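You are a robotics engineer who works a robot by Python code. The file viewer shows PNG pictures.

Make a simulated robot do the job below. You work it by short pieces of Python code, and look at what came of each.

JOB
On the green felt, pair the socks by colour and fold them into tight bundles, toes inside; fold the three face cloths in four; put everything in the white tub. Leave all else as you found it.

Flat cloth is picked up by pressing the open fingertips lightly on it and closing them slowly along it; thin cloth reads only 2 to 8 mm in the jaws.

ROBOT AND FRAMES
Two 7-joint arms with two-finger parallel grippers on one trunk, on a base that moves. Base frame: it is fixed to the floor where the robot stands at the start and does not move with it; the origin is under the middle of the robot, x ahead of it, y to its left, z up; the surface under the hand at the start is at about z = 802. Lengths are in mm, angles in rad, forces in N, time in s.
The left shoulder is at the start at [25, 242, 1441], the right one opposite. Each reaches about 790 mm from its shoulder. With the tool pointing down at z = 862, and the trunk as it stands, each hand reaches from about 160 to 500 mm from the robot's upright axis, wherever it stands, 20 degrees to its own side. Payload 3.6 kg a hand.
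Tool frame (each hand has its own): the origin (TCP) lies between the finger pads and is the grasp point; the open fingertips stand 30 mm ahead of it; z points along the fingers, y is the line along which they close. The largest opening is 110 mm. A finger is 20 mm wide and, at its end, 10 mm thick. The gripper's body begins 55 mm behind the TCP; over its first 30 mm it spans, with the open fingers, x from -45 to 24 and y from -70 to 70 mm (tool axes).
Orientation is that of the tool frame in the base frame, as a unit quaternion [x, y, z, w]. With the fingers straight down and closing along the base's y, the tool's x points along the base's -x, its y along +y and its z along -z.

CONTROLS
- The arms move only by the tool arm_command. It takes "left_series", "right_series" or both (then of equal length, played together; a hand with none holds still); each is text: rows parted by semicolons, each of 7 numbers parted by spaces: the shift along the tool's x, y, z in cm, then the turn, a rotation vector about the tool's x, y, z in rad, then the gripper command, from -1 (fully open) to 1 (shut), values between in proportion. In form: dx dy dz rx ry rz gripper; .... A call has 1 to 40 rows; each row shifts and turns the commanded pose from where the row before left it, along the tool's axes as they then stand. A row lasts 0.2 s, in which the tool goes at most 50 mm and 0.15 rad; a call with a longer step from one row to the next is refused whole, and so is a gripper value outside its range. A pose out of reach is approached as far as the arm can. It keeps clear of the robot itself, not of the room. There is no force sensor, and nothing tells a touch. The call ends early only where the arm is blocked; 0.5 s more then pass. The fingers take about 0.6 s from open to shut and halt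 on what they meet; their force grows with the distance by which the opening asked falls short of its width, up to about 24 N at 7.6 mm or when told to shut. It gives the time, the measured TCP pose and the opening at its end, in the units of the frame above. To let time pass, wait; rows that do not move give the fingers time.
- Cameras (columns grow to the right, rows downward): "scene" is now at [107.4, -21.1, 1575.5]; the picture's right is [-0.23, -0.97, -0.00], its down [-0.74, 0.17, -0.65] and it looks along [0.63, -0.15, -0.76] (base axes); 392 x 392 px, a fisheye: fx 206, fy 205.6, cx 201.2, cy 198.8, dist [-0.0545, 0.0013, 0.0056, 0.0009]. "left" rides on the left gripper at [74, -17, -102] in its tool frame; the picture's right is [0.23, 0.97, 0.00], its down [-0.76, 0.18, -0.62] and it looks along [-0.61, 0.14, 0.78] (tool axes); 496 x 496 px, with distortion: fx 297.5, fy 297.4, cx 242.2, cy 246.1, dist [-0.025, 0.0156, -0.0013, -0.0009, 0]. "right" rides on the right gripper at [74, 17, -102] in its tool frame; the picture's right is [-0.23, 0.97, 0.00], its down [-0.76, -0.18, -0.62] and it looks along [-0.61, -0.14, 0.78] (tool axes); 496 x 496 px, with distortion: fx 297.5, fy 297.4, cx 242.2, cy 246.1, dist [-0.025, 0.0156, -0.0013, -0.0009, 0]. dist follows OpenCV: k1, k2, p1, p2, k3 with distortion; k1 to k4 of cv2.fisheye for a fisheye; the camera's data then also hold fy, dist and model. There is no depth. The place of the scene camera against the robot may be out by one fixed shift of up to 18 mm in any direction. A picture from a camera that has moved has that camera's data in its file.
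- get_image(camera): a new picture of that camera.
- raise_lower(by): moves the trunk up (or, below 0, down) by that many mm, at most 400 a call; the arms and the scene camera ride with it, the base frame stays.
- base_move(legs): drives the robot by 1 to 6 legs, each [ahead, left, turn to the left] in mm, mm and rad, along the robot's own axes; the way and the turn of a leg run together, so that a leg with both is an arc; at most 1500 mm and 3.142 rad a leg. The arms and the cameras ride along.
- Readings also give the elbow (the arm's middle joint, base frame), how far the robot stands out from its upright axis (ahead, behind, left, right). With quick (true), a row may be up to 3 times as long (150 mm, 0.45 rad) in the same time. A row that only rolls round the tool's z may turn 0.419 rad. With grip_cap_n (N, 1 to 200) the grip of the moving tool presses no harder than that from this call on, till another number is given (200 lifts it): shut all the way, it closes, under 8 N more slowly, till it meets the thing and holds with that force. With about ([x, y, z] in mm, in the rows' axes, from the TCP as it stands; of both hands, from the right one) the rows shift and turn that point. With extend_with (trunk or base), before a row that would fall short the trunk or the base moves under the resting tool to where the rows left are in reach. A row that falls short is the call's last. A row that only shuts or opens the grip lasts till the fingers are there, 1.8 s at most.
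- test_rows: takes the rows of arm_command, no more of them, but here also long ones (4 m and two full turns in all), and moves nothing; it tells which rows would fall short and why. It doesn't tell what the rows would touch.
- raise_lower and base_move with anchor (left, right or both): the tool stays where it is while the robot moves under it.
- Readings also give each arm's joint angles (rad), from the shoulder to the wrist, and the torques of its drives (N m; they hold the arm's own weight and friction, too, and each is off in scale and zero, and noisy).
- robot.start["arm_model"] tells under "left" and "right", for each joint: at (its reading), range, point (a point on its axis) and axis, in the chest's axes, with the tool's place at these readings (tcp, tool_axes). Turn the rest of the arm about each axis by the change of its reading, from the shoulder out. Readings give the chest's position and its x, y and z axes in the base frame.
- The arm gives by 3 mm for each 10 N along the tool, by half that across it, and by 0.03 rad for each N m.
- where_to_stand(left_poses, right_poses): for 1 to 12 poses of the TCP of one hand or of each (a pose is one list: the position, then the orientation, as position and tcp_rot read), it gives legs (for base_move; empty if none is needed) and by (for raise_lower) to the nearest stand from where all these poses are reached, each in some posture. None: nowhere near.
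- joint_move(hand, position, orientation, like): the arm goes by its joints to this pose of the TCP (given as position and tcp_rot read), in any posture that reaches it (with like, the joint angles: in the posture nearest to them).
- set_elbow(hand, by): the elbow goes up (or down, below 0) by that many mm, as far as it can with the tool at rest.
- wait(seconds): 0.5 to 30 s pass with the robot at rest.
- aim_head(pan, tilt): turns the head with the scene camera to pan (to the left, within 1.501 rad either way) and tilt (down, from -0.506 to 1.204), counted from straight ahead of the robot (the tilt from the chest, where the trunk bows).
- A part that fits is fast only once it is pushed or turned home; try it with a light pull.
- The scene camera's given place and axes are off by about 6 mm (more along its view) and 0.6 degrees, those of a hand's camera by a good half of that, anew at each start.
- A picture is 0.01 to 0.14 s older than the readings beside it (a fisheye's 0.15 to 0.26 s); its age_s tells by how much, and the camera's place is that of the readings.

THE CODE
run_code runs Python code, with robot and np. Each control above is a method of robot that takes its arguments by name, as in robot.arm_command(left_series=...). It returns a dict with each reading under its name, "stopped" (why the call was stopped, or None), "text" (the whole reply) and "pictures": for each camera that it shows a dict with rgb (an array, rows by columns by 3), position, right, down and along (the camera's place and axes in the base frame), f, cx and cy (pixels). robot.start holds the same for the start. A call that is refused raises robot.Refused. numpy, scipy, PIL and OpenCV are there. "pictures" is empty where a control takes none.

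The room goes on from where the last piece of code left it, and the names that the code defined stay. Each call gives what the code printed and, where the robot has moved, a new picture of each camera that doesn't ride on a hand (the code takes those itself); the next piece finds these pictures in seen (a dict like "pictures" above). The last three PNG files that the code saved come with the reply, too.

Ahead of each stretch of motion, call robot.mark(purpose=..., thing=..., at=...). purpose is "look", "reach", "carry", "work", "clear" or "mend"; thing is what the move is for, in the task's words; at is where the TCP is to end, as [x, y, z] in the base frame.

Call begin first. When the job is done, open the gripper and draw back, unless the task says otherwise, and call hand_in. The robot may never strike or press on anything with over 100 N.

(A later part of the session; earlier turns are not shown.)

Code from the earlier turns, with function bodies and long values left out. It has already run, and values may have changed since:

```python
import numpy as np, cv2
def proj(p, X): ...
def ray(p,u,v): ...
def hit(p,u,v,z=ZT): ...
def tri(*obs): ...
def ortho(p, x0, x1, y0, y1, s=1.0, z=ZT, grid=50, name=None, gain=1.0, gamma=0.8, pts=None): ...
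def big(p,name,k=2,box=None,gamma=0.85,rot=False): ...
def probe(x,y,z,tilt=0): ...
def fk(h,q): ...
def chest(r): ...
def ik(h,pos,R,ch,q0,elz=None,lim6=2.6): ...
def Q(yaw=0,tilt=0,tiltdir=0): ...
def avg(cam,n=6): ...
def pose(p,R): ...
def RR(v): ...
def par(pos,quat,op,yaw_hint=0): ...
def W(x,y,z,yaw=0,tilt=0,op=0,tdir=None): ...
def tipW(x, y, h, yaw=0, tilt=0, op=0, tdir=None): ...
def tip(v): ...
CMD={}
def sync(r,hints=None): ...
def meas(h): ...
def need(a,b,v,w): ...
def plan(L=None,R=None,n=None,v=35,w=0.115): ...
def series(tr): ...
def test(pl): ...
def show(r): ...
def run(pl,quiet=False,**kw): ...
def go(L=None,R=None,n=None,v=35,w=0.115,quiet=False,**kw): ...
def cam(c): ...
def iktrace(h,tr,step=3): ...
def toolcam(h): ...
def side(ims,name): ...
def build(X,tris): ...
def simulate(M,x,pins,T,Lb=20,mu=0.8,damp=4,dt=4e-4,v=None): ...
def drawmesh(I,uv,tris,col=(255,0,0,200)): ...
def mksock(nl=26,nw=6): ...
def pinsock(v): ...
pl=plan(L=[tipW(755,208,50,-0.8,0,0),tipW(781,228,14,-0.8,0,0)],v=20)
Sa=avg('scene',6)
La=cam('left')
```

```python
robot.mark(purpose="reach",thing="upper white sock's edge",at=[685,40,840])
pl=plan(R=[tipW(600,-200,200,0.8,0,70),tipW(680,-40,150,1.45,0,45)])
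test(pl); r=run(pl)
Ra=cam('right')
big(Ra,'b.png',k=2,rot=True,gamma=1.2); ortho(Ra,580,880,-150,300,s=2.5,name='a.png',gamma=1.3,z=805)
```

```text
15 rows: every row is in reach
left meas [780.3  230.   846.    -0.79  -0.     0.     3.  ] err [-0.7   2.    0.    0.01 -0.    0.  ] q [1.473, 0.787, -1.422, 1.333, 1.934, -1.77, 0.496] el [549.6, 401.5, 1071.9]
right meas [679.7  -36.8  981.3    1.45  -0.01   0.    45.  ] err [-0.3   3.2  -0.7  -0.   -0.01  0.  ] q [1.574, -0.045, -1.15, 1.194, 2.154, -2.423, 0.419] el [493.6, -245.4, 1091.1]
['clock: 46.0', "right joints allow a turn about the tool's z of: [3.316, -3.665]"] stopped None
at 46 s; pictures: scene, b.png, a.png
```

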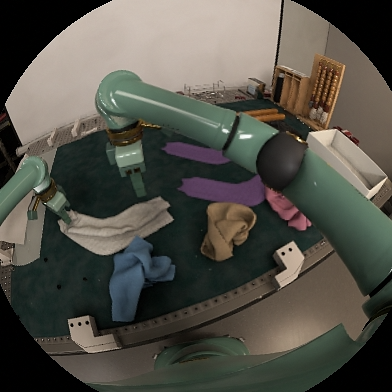

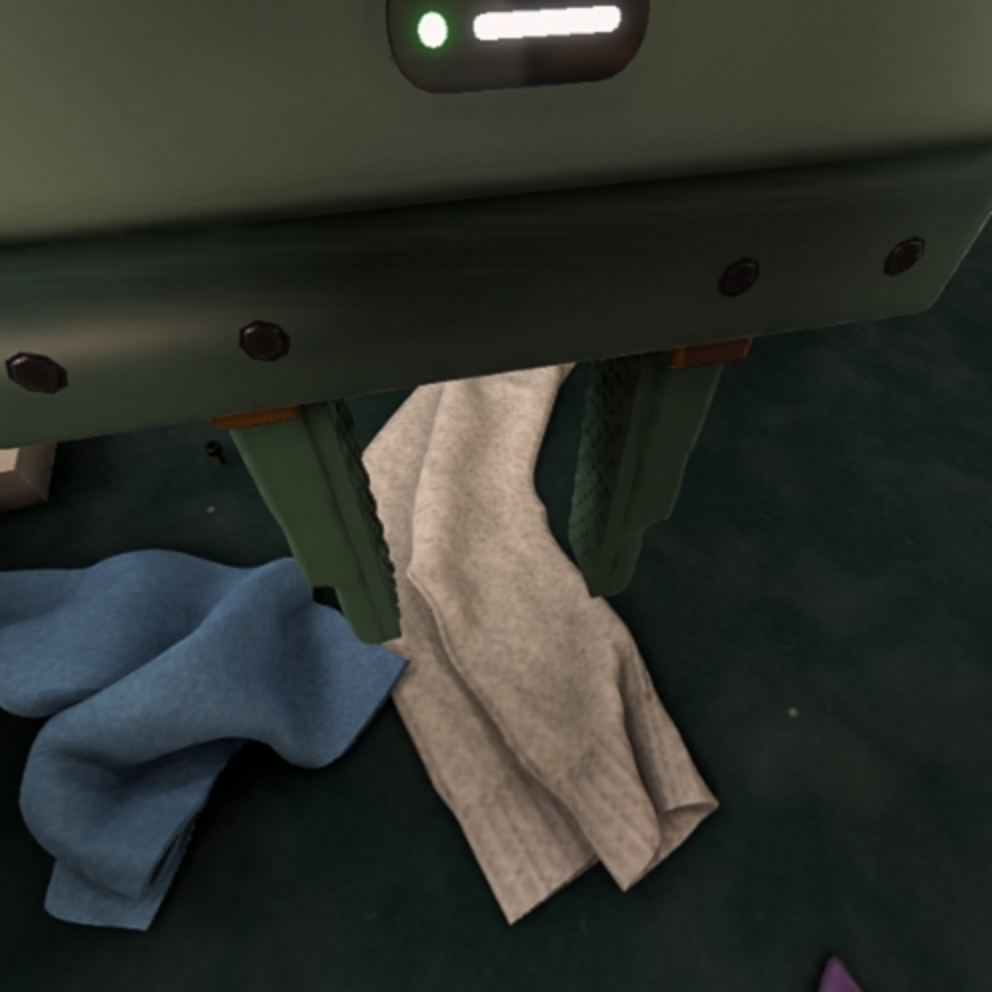

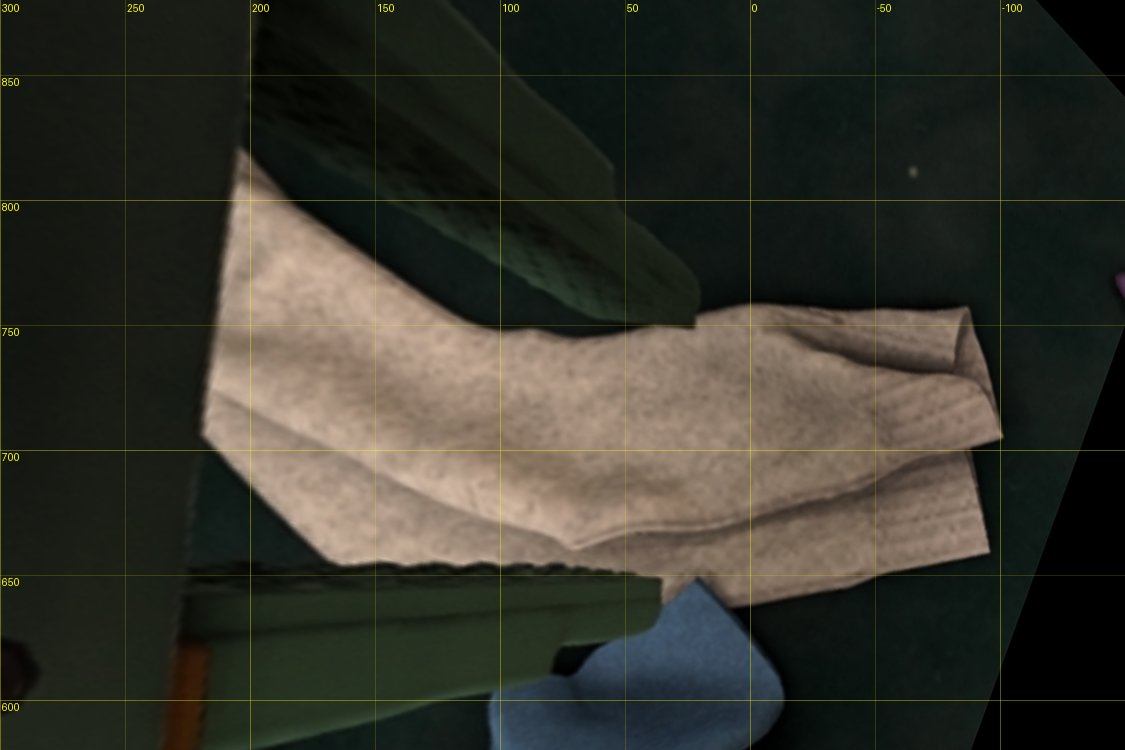

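```python
r=go(R=[tipW(688,-24,40,1.72,0,42),tipW(689,-22,5.5,1.75,0,42)],n=[4,3])
a=big(cam('right'),None,k=1.6,rot=True,gamma=1.2)
r=go(R=[tipW(689,-22,5.5,1.75,0,0),tipW(689,-22,5.5,1.75,0,0)],n=[5,1])
b=big(cam('right'),None,k=1.6,rot=True,gamma=1.2); side([a,b],'a.png')
```

```text
left meas [779.4  229.9  846.7   -0.79  -0.     0.     3.  ] err [-1.6   1.9   0.7   0.01 -0.    0.  ] q [1.47, 0.785, -1.424, 1.33, 1.93, -1.766, 0.492] el [550.3, 403.3, 1073.5]
right meas [689.5  -20.9  837.8    1.75   0.     0.    42.3 ] err [0.5 1.1 0.3 0.  0.  0. ] q [1.253, -0.155, -1.072, 1.014, 1.574, -2.143, -0.236] el [468.1, -207.5, 1000.1]
['clock: 48.0', "right joints allow a turn about the tool's z of: [3.142, -2.618]"] stopped None
left meas [779.4  229.9  846.7   -0.79  -0.     0.     3.  ] err [-1.6   1.9   0.7   0.01 -0.    0.  ] q [1.47, 0.785, -1.424, 1.33, 1.93, -1.766, 0.492] el [550.3, 403.3, 1073.5]
right meas [690.   -20.9  837.7    1.75   0.     0.     2.5 ] err [1.  1.1 0.2 0.  0.  0. ] q [1.255, -0.157, -1.072, 1.007, 1.574, -2.142, -0.241] el [468.1, -207.5, 1000.1]
['clock: 50.2', "right joints allow a turn about the tool's z of: [3.142, -2.618]"] stopped None
at 50 s; pictures: scene, a.png
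```

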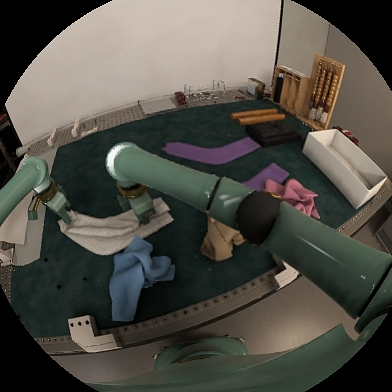

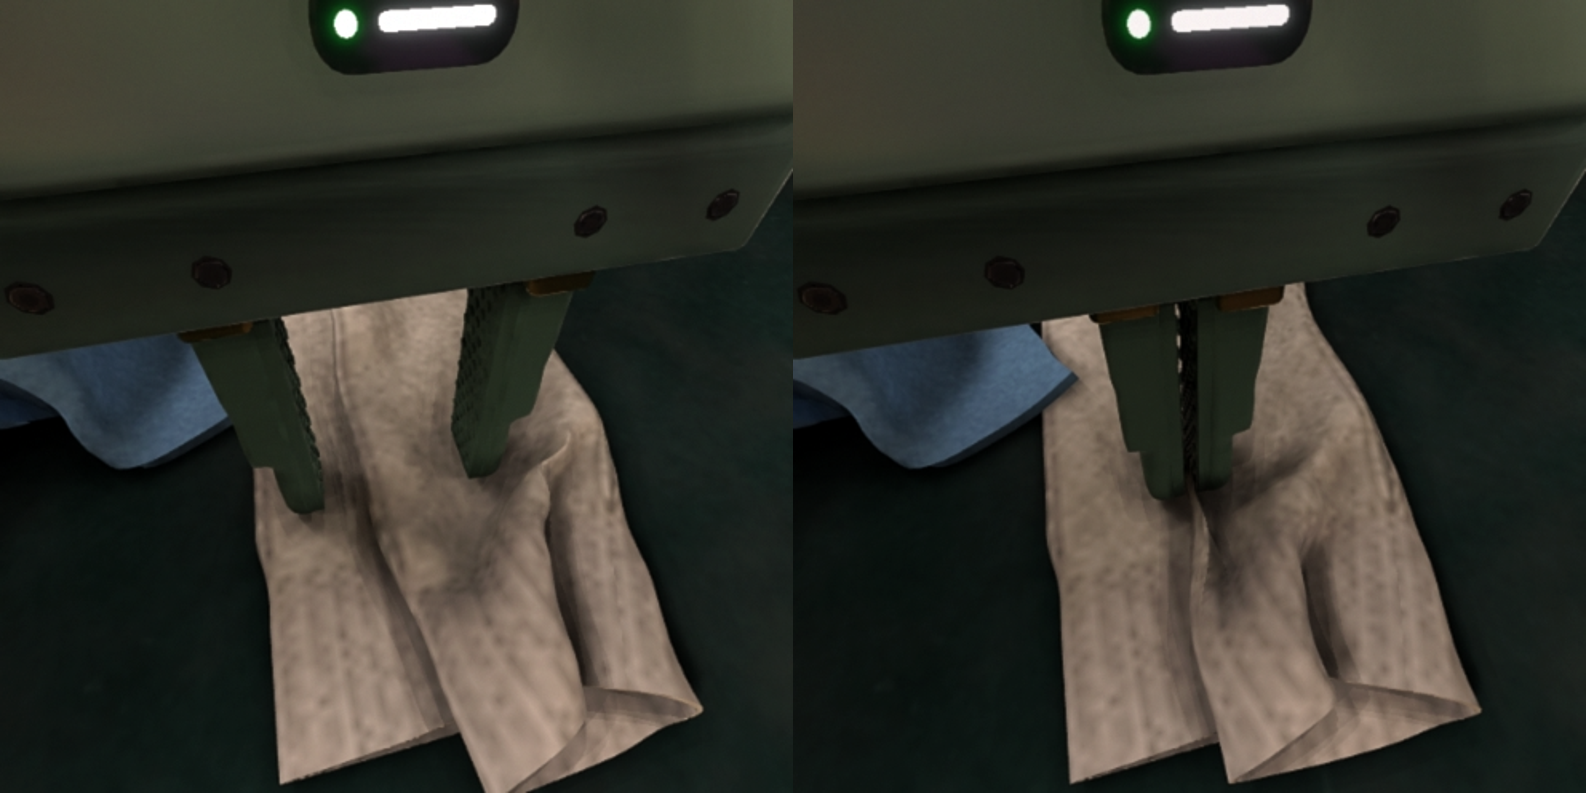

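```python
robot.mark(purpose="work",thing="upper white sock onto its mate",at=[648,-26,841])
r=go(R=[tipW(672,-24,22,1.75,0,0),tipW(647,-26,10,1.75,0,0)],n=[3,3])
Ra=cam('right')
a=big(Ra,None,k=1.6,rot=True,gamma=1.2); b=big(cam('left'),None,k=1.6,rot=True,gamma=1.2); side([a,b],'a.png')
ortho(avg('scene',4),550,900,-200,350,s=2,name='b.png',gamma=1.1)
```

```text
left meas [779.4  229.8  846.7   -0.79  -0.     0.     3.  ] err [-1.6   1.8   0.7   0.01 -0.    0.  ] q [1.471, 0.787, -1.422, 1.332, 1.934, -1.768, 0.494] el [549.0, 399.6, 1071.5]
right meas [644.8  -25.   842.4    1.75   0.     0.     2.5 ] err [-2.2  1.   0.4  0.   0.   0. ] q [1.182, -0.044, -1.101, 1.318, 1.702, -2.299, 0.012] el [456.8, -237.3, 976.8]
['clock: 51.8', "right joints allow a turn about the tool's z of: [2.967, -2.967]"] stopped None
at 52 s; pictures: scene, a.png, b.png
```

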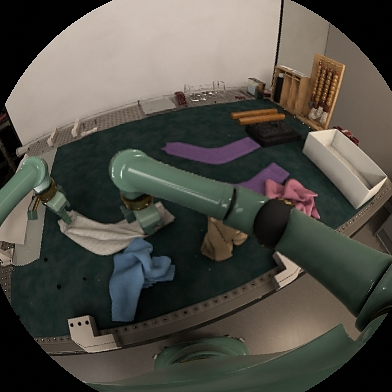

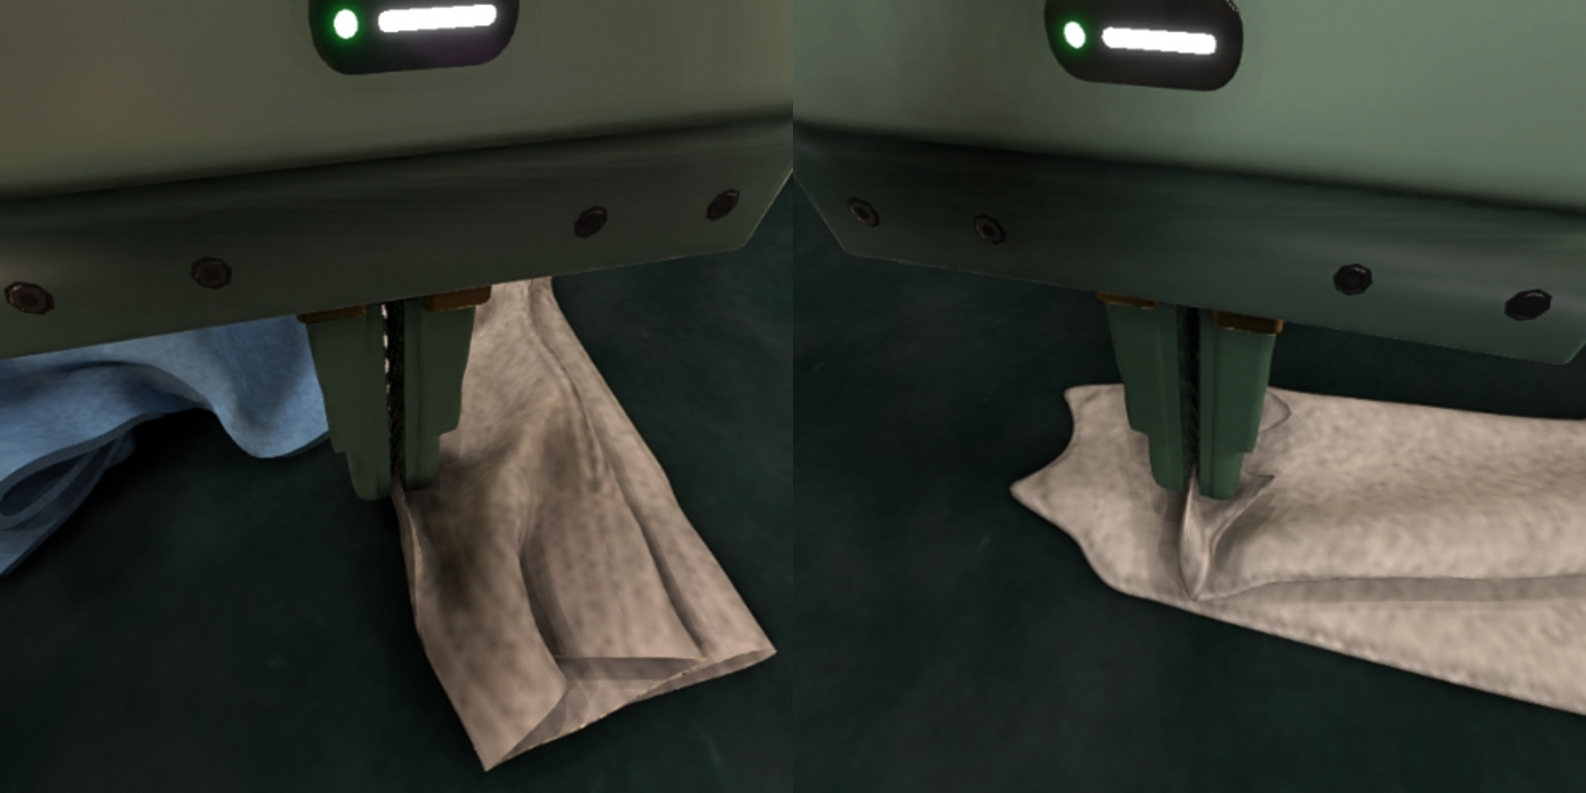

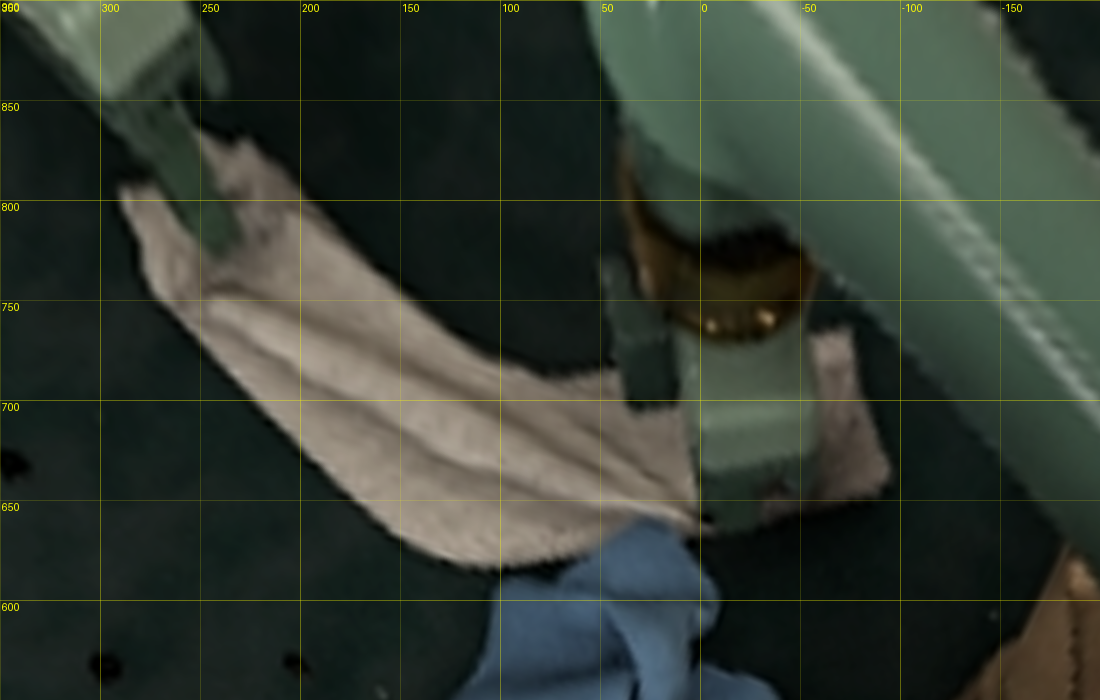

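```python
robot.mark(purpose="clear",thing="white socks",at=[797,240,875])
pl=plan(L=[tipW(785,232,9,-0.8,0,30),tipW(795,241,22,-0.8,0,50),tipW(800,243,45,-0.8,0,70)],
        R=[tipW(647,-26,10,1.75,0,26),tipW(647,-35,50,1.65,0,30),tipW(620,-130,150,1.15,0,45)],n=[3,2,None])
r=run(pl)
La=cam('left'); Ra=cam('right')
side([big(La,None,k=1.6,rot=True,gamma=1.2),big(Ra,None,k=1.6,rot=True,gamma=1.2)],'a.png')
ortho(avg('scene',4),550,900,-200,350,s=2,name='b.png',gamma=1.1)
ortho(La,680,900,120,340,s=4,name='c.png',gamma=1.2,z=805)
```

```text
left meas [799.6  243.1  877.8   -0.8   -0.     0.01  70.1 ] err [-0.4   0.1   0.8  -0.   -0.    0.01] q [1.531, 0.775, -1.403, 1.248, 1.995, -1.85, 0.445] el [556.1, 397.6, 1083.7]
right meas [ 616.6  -128.6   982.9     1.15   -0.     -0.     44.8 ] err [-3.4  1.4  0.9  0.  -0.  -0. ] q [1.597, 0.349, -1.246, 1.691, 2.32, -2.354, 0.822] el [465.0, -364.4, 1099.0]
['clock: 54.5', "left joints allow a turn about the tool's z of: [3.491, -2.618]", "right joints allow a turn about the tool's z of: [3.142, -4.189]"] stopped None
at 55 s; pictures: scene, a.png, b.png, c.png
```

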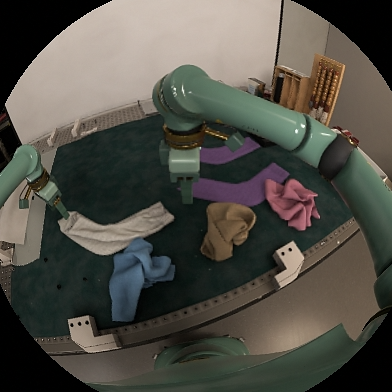

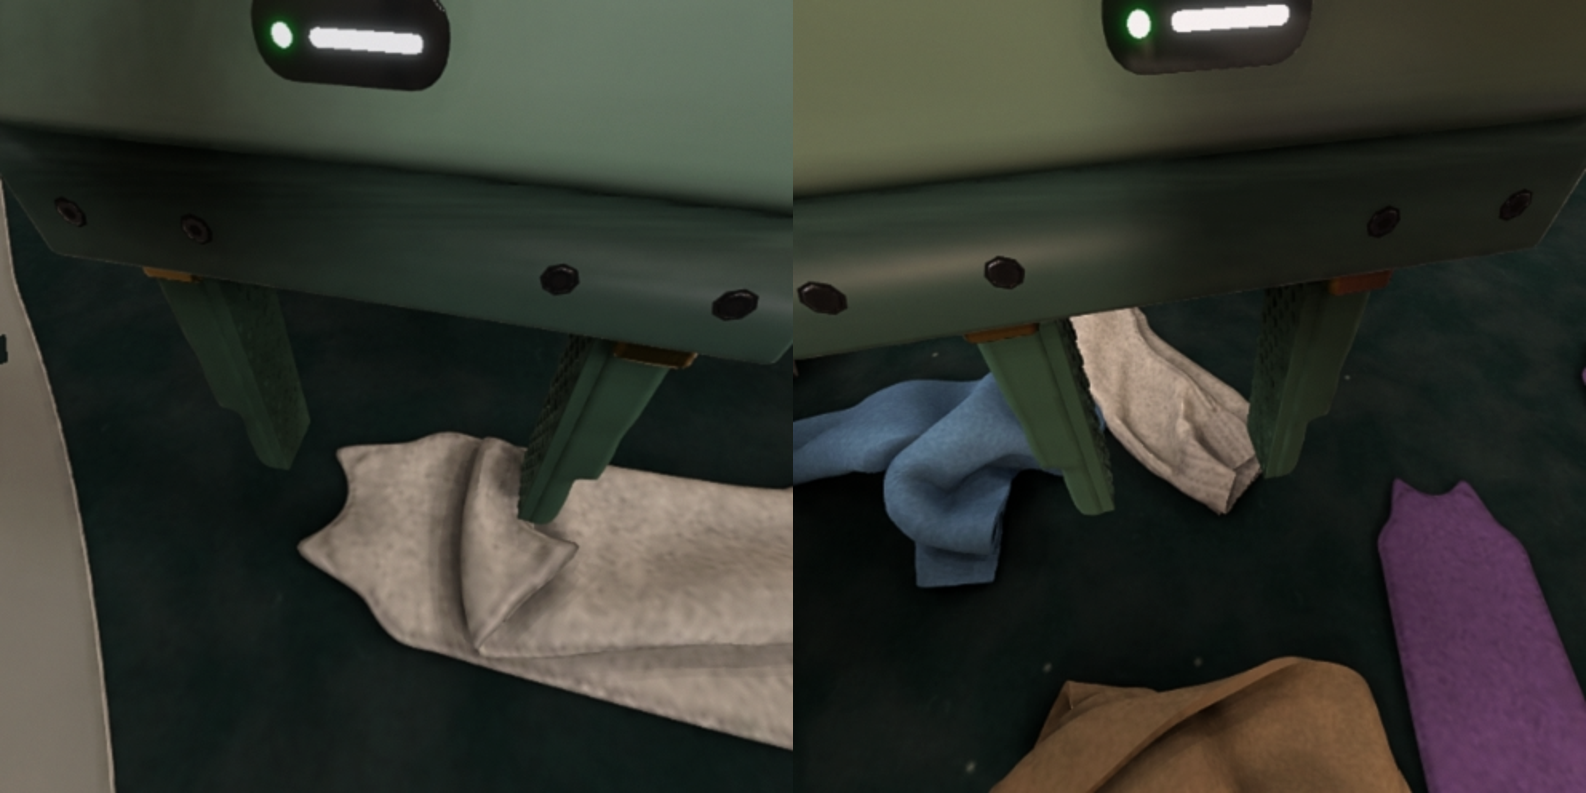

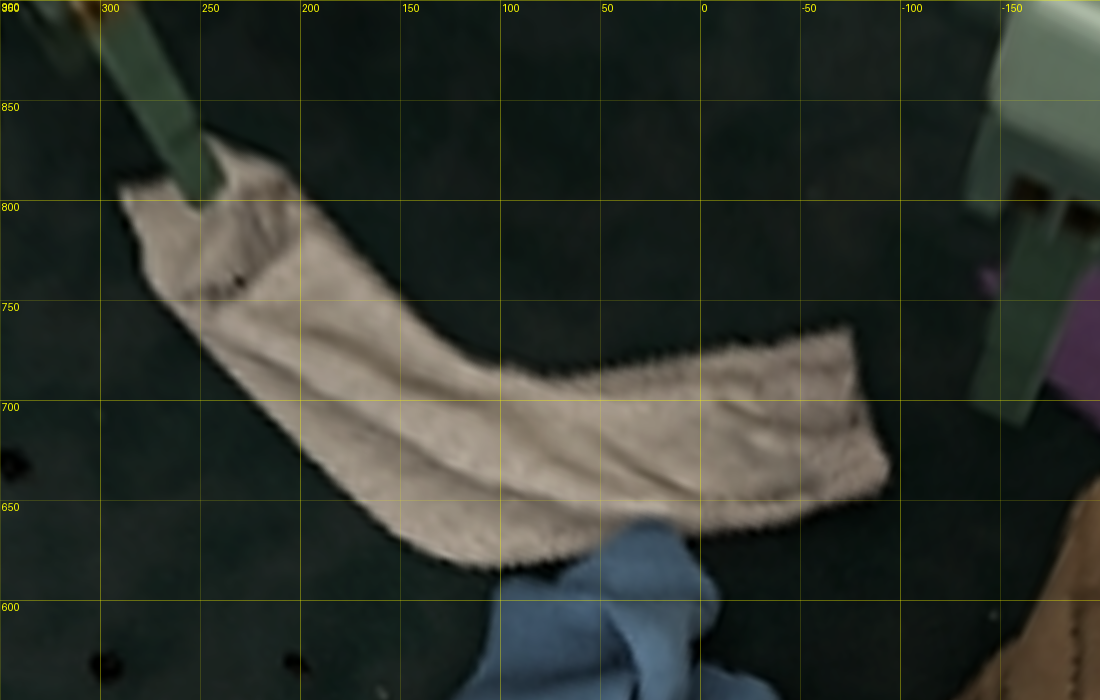

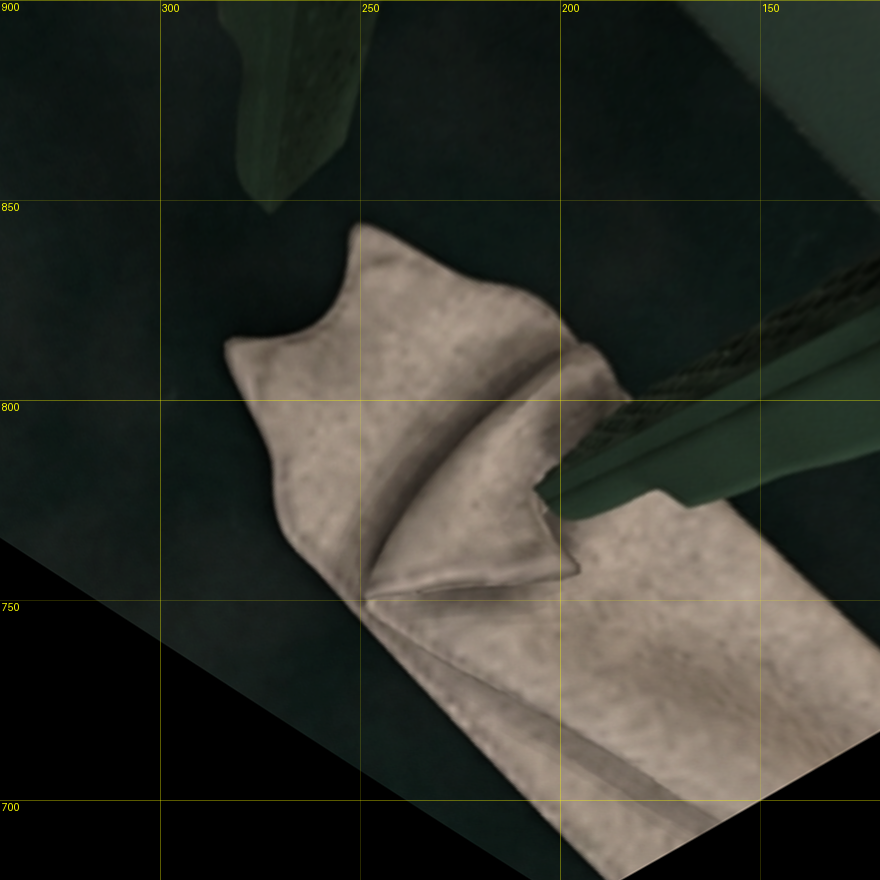

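```python
def lean(v,lx,ly):
    v=v.copy(); t=tip(v); v[4]+=lx; v[5]+=ly; v[:3]+=t-tip(v); return v
g=(786,227); yw=-0.8
robot.mark(purpose="reach",thing="toes of both white socks",at=[786,227,831])
A=lambda h,op: lean(tipW(*g,h,yw,0,op),-0.008,-0.008)
r=go(L=[A(14,80),A(-1,80)],n=[2,3]); print(r['left_joint torques'])
a=big(cam('left'),None,k=1.6,rot=True,gamma=1.2)
r=go(L=[A(-1,0),A(-0.5,0)],n=[10,1]); print(r['left_joint torques'])
side([a,big(cam('left'),None,k=1.6,rot=True,gamma=1.2)],'a.png')
```

```text
left meas [783.8  227.7  835.2   -0.8   -0.02  -0.02  79.8 ] err [-2.44  0.46  4.2  -0.   -0.01 -0.01] q [1.443, 0.761, -1.401, 1.271, 1.927, -1.751, 0.436] el [551.9, 395.3, 1066.0]
right meas [ 616.4  -128.7   982.6     1.15   -0.     -0.     44.8 ] err [-3.6  1.3  0.6  0.  -0.  -0. ] q [1.593, 0.347, -1.246, 1.688, 2.318, -2.354, 0.819] el [465.0, -364.4, 1099.0]
['clock: 55.8', "left joints allow a turn about the tool's z of: [3.491, -2.618]"] stopped None
[9.79, 0.1, 4.77, 0.82, -0.02, -0.12, 0.02]
left meas [784.3  226.3  835.7   -0.8   -0.01  -0.01   6.8 ] err [-1.94 -0.94  4.2  -0.   -0.01 -0.  ] q [1.447, 0.757, -1.405, 1.272, 1.927, -1.756, 0.447] el [553.1, 390.2, 1065.3]
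right meas [ 616.2  -129.    983.      1.15   -0.     -0.     44.8 ] err [-3.8  1.   1.   0.  -0.  -0. ] q [1.595, 0.347, -1.246, 1.688, 2.32, -2.354, 0.819] el [465.0, -364.4, 1099.0]
['clock: 74.0', "left joints allow a turn about the tool's z of: [3.491, -2.618]"] stopped None
[10.59, 3.29, 3.84, -0.37, -0.81, -0.37, -0.04]
at 74 s; pictures: scene, a.png
```

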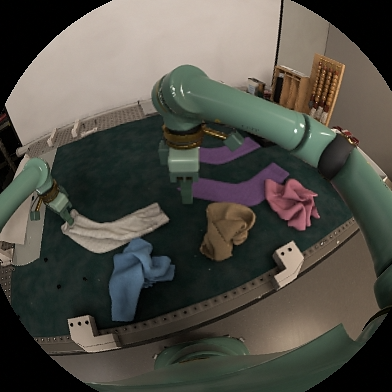

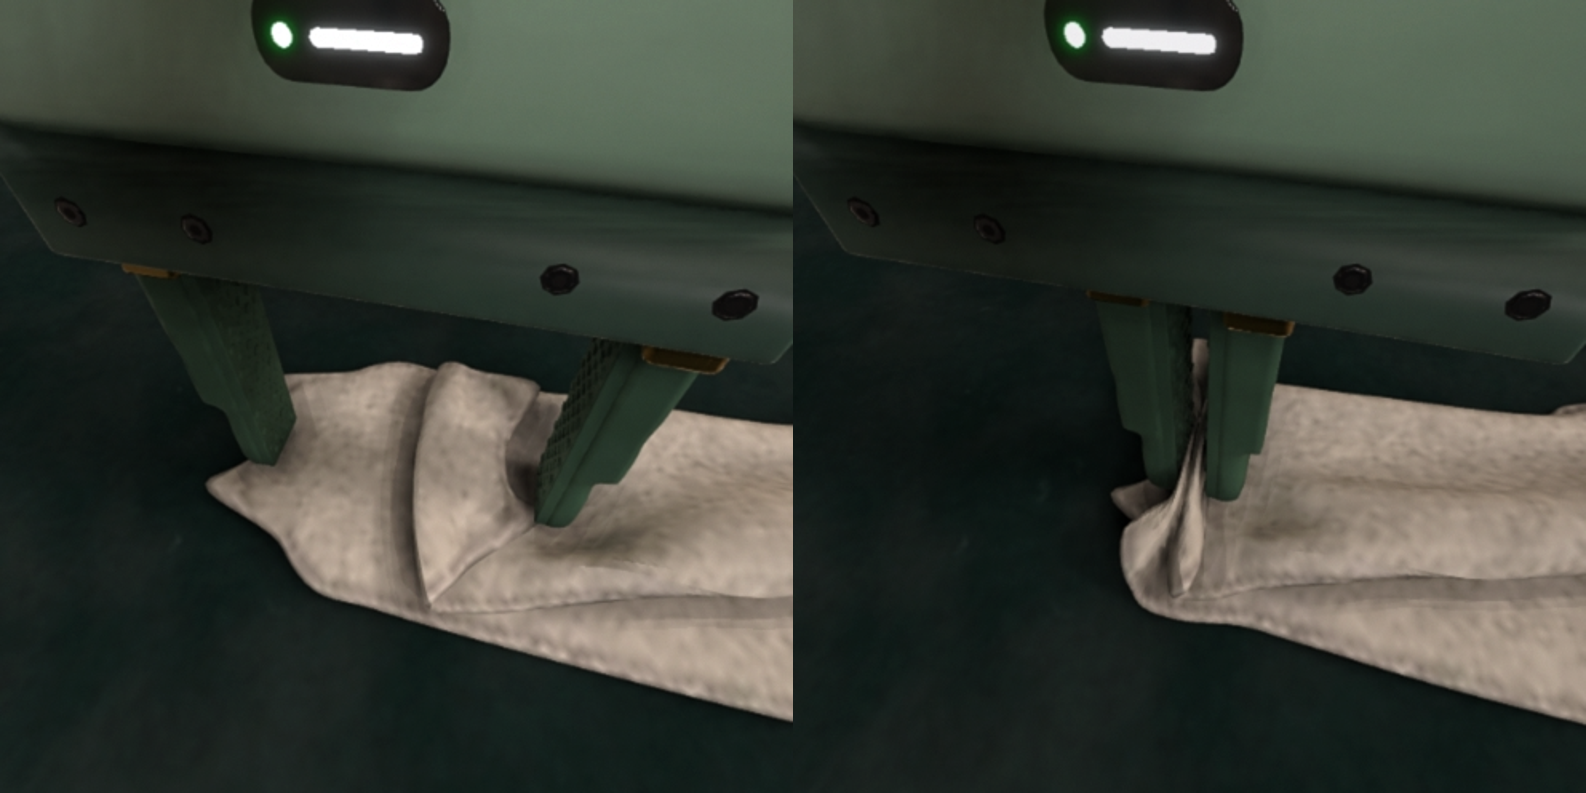

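```python
Sa=avg('scene',6)
def shiftcam(p,d):
    p=dict(p); p['position']=np.array(p['position'])+np.array(d); return p
ortho(Sa,550,900,-200,350,s=2,name='b.png',gamma=1.1)
ortho(cam('right'),560,860,-150,200,s=3,name='a.png',gamma=1.2,z=805)
```

```text
at 77 s; pictures: b.png, a.png
```

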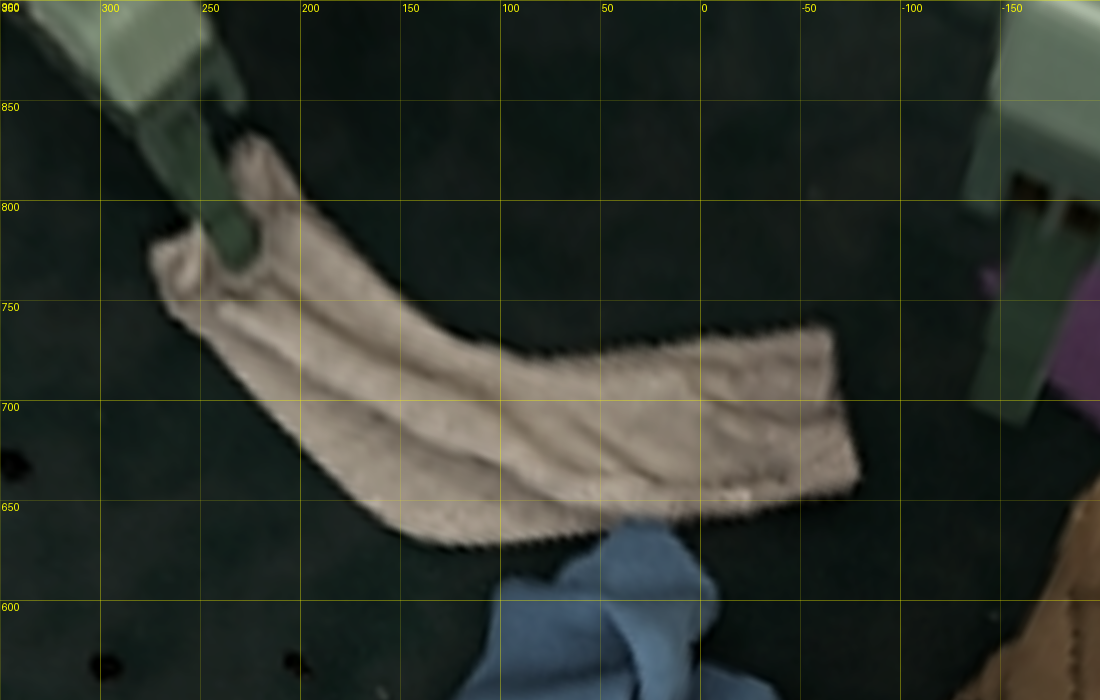

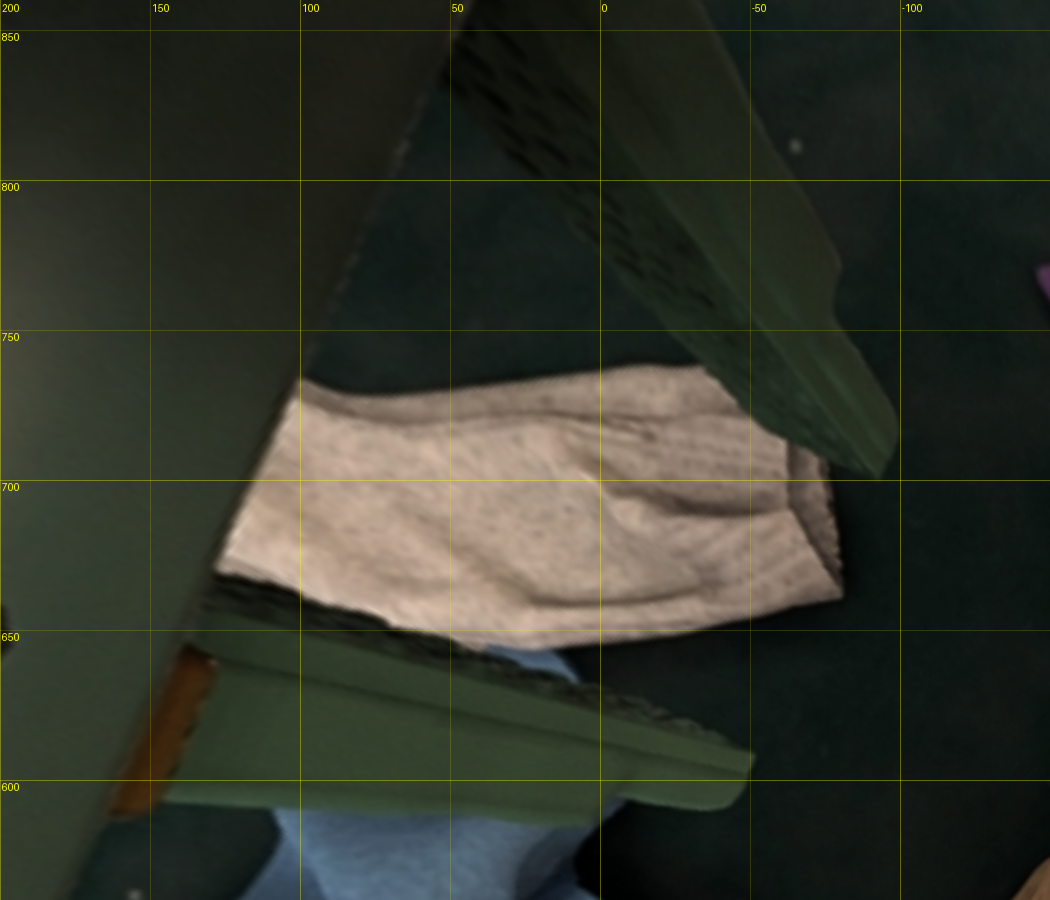

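```python
def arc(p0,p1,H,y0,y1,h0=4,h1=10,us=(0.17,0.34,0.5,0.66,0.83,1.0),op=0,t0=0,t1=0,tdir=None):
    out=[]
    for u in us:
        s=0.5-0.5*np.cos(np.pi*u); s=0.75*s+0.25*u
        p=np.array(p0)+(np.array(p1)-np.array(p0))*s
        out.append(tipW(p[0],p[1],h0+(h1-h0)*u+H*np.sin(np.pi*u),y0+(y1-y0)*s,t0+(t1-t0)*s,op,tdir))
    return out
robot.mark(purpose="work",thing="white socks: fold toes onto the legs",at=[692,-8,846])
Lw=arc((786,227),(692,-8),110,-0.8,0.13,h1=14)
Rw=[CMD['right']+(tipW(590,-240,170,0.9,0,60)-CMD['right'])*min(1,(i+1)/4) for i in range(6)]
pl=plan(L=Lw,R=Rw,v=28); test(pl); r=run(pl)
side([big(cam('left'),None,k=1.6,rot=True,gamma=1.2),big(cam('right'),None,k=1.6,rot=True,gamma=1.2)],'a.png')
ortho(avg('scene',4),550,900,-200,350,s=2,name='b.png',gamma=1.1)
```

```text
18 rows: every row is in reach
left meas [690.5   -7.5  846.7    0.13   0.     0.     6.5 ] err [-1.5  0.5  0.7 -0.   0.   0. ] q [1.632, 0.325, -1.7, 1.435, 1.967, -1.658, 1.957] el [595.1, 257.4, 1093.4]
right meas [ 589.7 -238.9 1002.1    0.9   -0.    -0.    59.6] err [-0.3  1.1  0.1  0.  -0.  -0. ] q [1.635, 0.681, -1.227, 1.854, 2.424, -2.354, 0.925] el [404.7, -446.9, 1111.8]
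['clock: 81.6', "left joints allow a turn about the tool's z of: [5.061, -1.396]", "right joints allow a turn about the tool's z of: [2.967, -4.189]"] stopped None
at 83 s; pictures: scene, a.png, b.png
```

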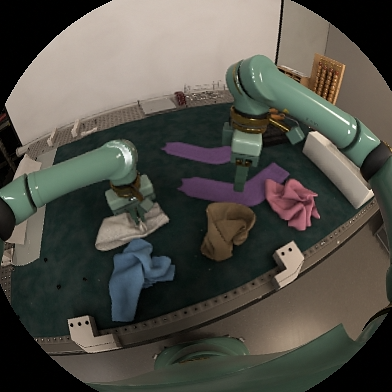

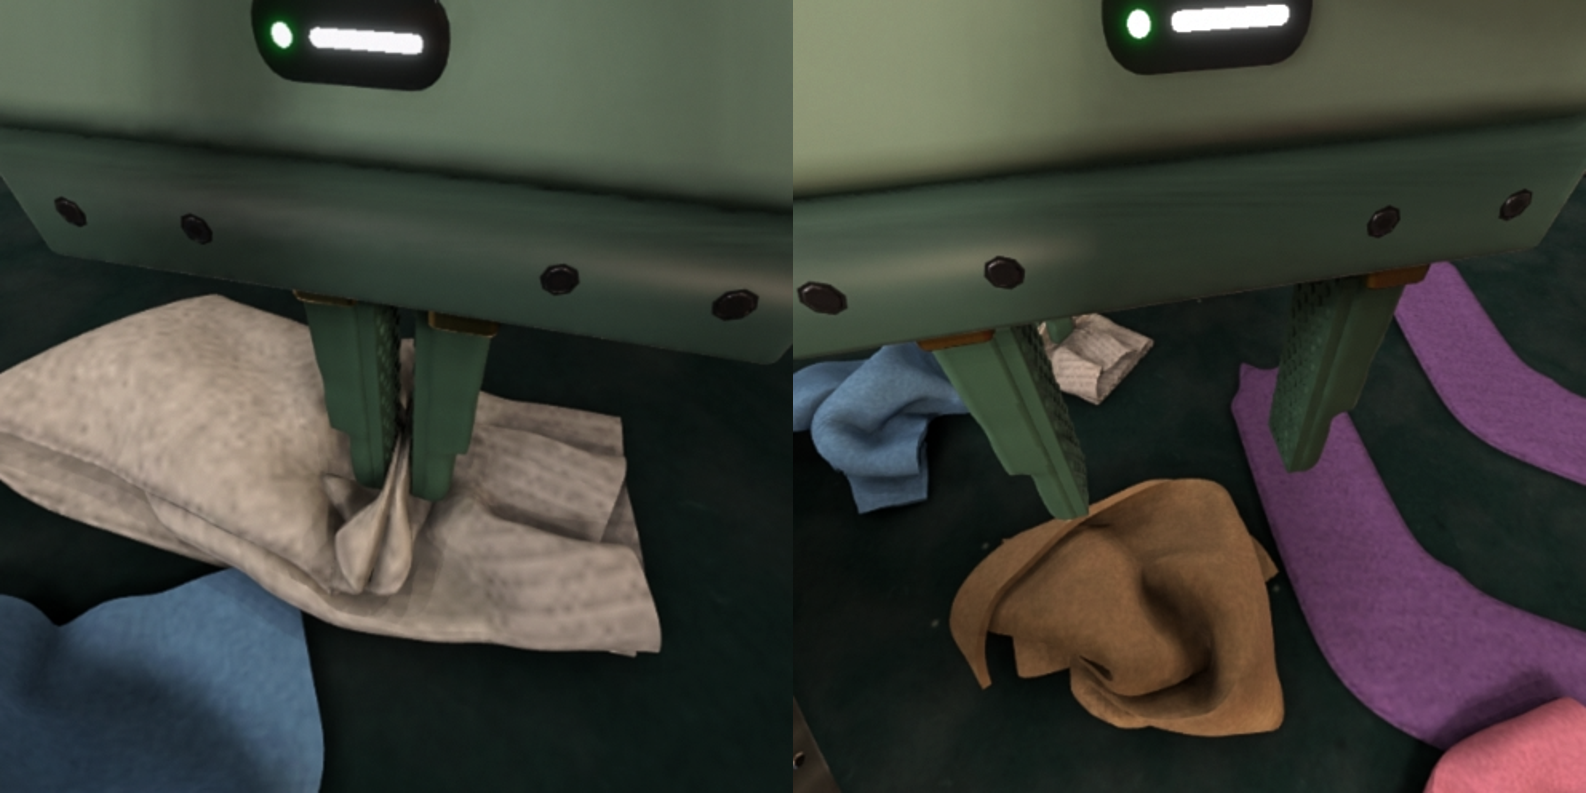

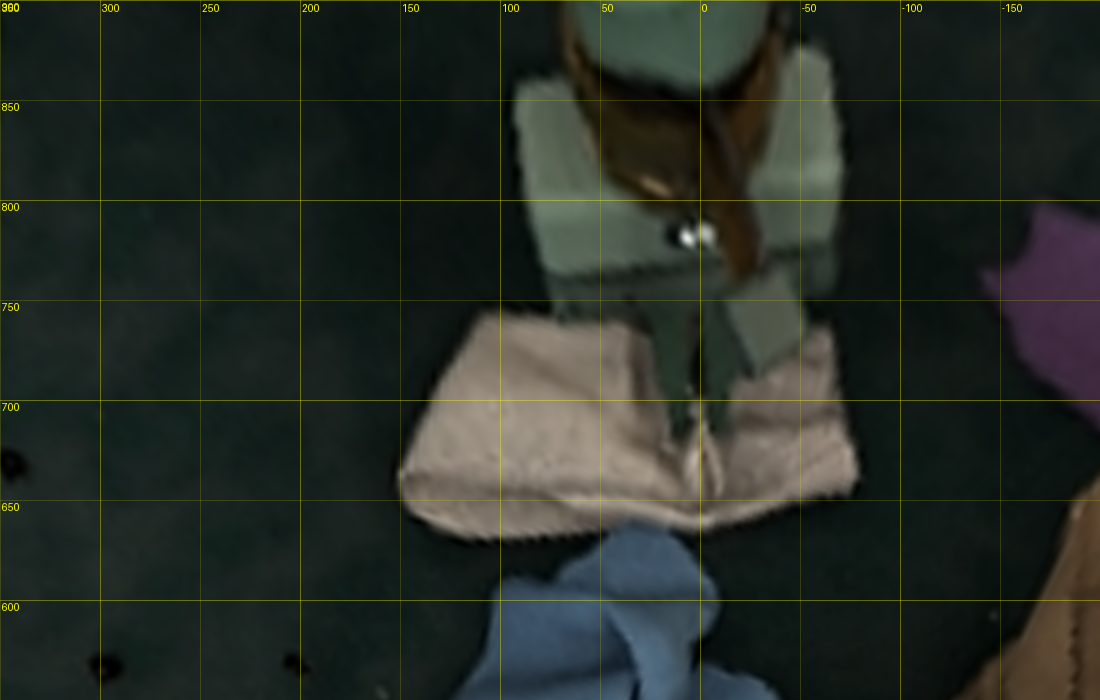

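```python
robot.mark(purpose="reach",thing="white socks' folded heel end",at=[690,100,880])
r=go(L=[tipW(693,-16,16,0.13,0,28),tipW(693,-18,45,0.13,0,36),tipW(690,30,85,0.0,0,55),tipW(688,85,70,-0.15,0,70)],n=[3,2,None,None],v=28)
La=cam('left'); big(La,'a.png',k=2,rot=True,gamma=1.2)
ortho(La,600,800,-120,200,s=3,name='b.png',gamma=1.2,z=812)
ortho(avg('scene',4),550,900,-200,350,s=2,name='c.png',gamma=1.1,z=812)
```

```text
left meas [687.5   88.2  902.7   -0.15  -0.     0.    69.5 ] err [-0.5  3.2  0.7  0.  -0.   0. ] q [1.714, 0.632, -1.644, 1.712, 2.073, -1.785, 1.693] el [579.4, 354.2, 1122.6]
right meas [ 589.6 -238.9 1002.1    0.9   -0.    -0.    59.6] err [-0.4  1.1  0.1  0.  -0.  -0. ] q [1.635, 0.682, -1.227, 1.854, 2.424, -2.354, 0.925] el [404.7, -446.9, 1111.8]
['clock: 85.5', "left joints allow a turn about the tool's z of: [5.236, -1.396]"] stopped None
at 85 s; pictures: scene, a.png, b.png, c.png
```

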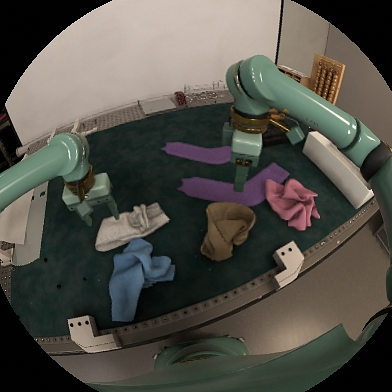

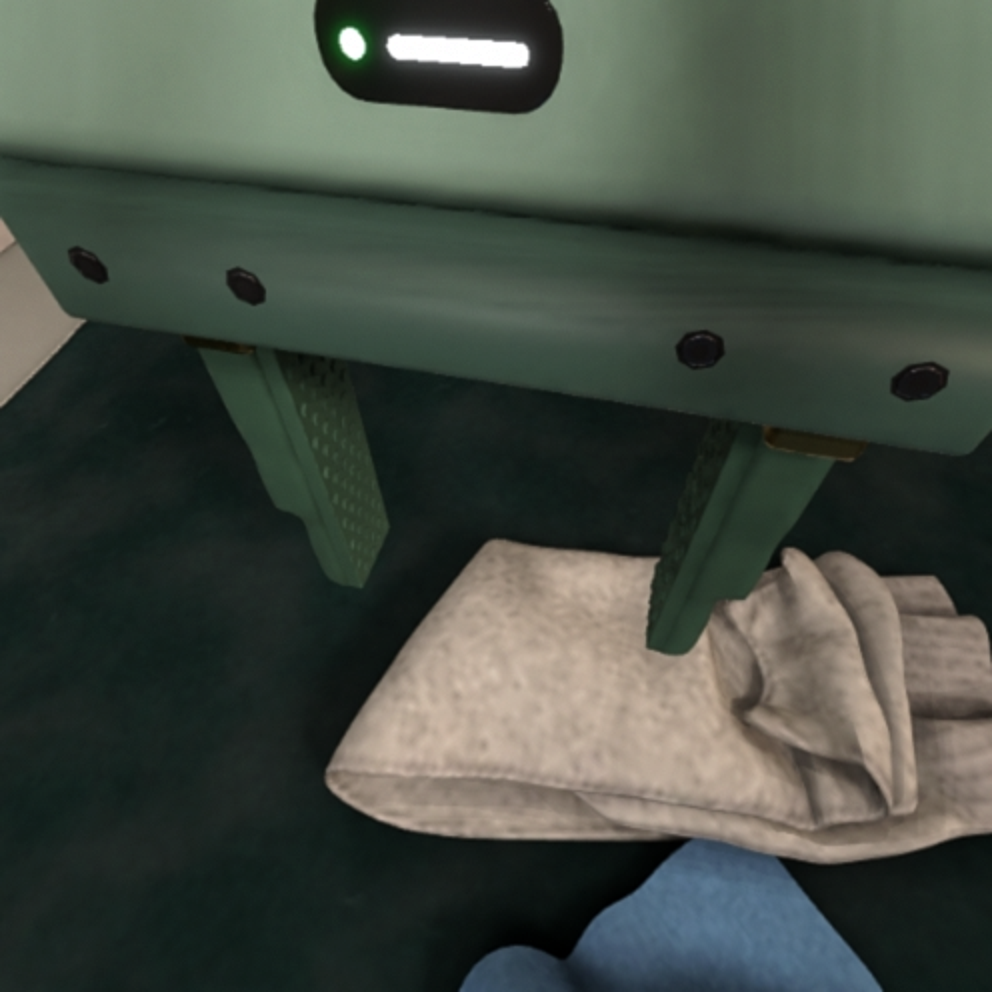

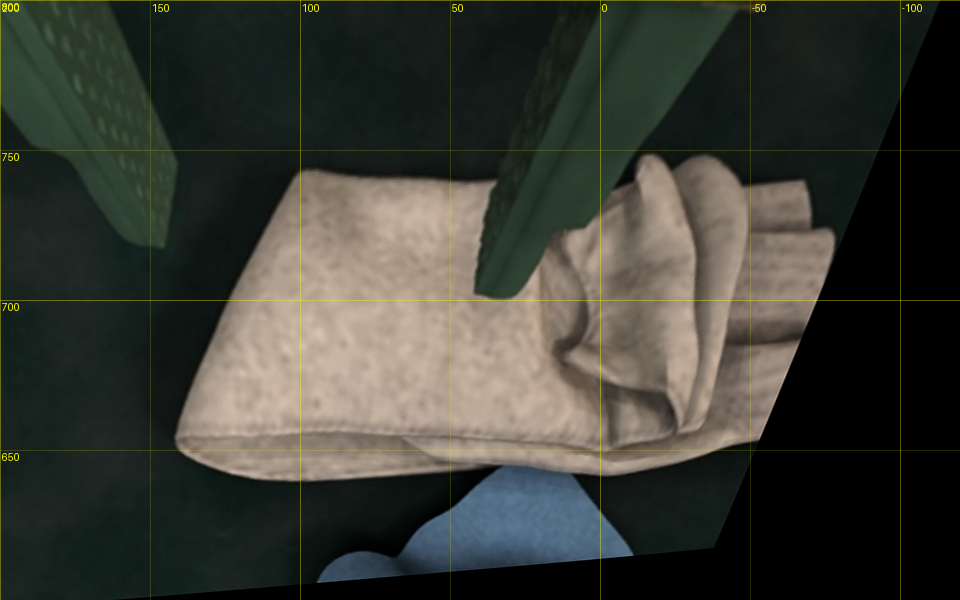

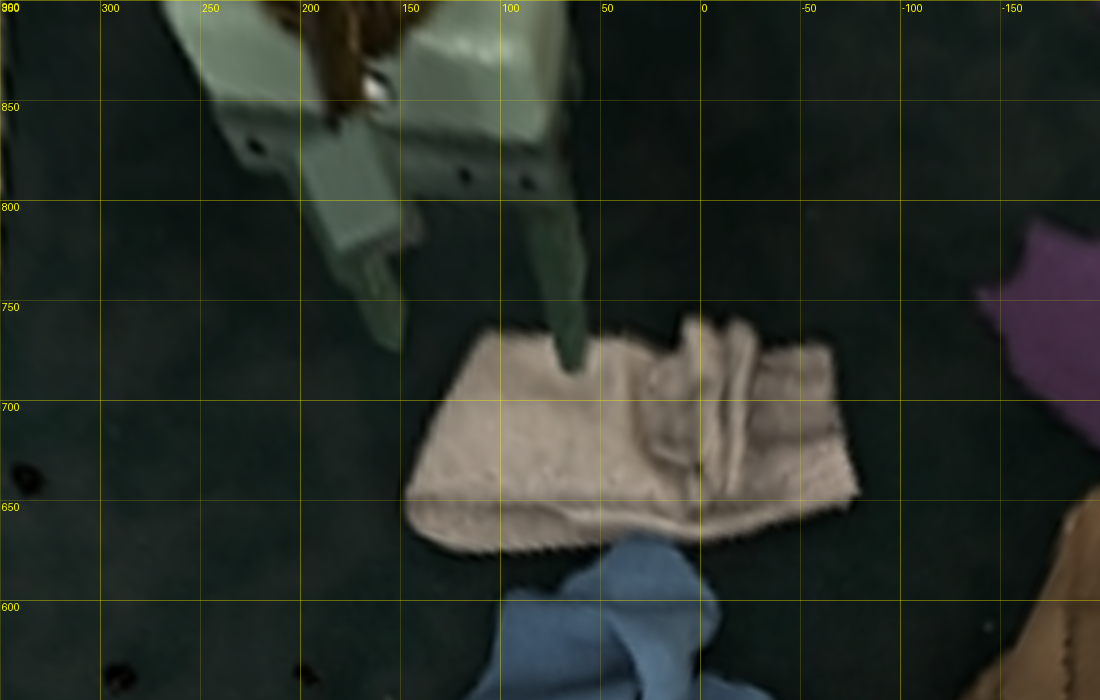

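```python
yw=-0.15
A=lambda y,h,op,l: lean(tipW(689+(y-105)*0.15,y,h,yw,0,op),-l*0.15,-l)
r=go(L=[A(106,25,58,0.05),A(106,2.5,58,0.06)],n=[3,3]); print(r['left_joint torques'])
a=big(cam('left'),None,k=1.6,rot=True,gamma=1.2)
r=go(L=[A(94,3.5,0,0.02),A(94,4,0,0.02)],n=[8,2]); print(r['left_joint torques'])
side([a,big(cam('left'),None,k=1.6,rot=True,gamma=1.2)],'a.png')
ortho(avg('scene',4),550,900,-200,350,s=2,name='c.png',gamma=1.1,z=805)
```

```text
left meas [687.8  109.7  838.2   -0.15  -0.01  -0.06  57.2 ] err [-1.62  1.9   3.76  0.    0.   -0.  ] q [1.541, 0.703, -1.613, 1.695, 1.892, -1.614, 1.538] el [564.3, 374.6, 1082.4]
right meas [ 588.9 -239.7 1003.4    0.9   -0.    -0.    59.6] err [-1.1  0.3  1.4  0.  -0.  -0. ] q [1.634, 0.682, -1.227, 1.854, 2.423, -2.354, 0.925] el [404.7, -446.9, 1111.8]
['clock: 87.0', "left joints allow a turn about the tool's z of: [4.712, -1.571]"] stopped None
[9.57, 0.23, 4.59, 0.57, -0.15, -0.01, 0.04]
left meas [685.7   96.5  840.3   -0.15  -0.    -0.02   8.7 ] err [-1.74  1.9   4.31 -0.   -0.    0.  ] q [1.569, 0.644, -1.641, 1.679, 1.904, -1.665, 1.606] el [571.4, 357.7, 1085.4]
right meas [ 588.8 -239.4 1003.6    0.9   -0.    -0.    59.6] err [-1.2  0.6  1.6  0.  -0.  -0. ] q [1.635, 0.682, -1.227, 1.854, 2.424, -2.354, 0.925] el [404.7, -446.9, 1111.8]
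['clock: 89.2', "left joints allow a turn about the tool's z of: [4.712, -1.396]"] stopped None
[10.63, -1.63, 4.89, 0.66, 0.03, 0.61, 0.07]
at 89 s; pictures: scene, a.png, c.png
```

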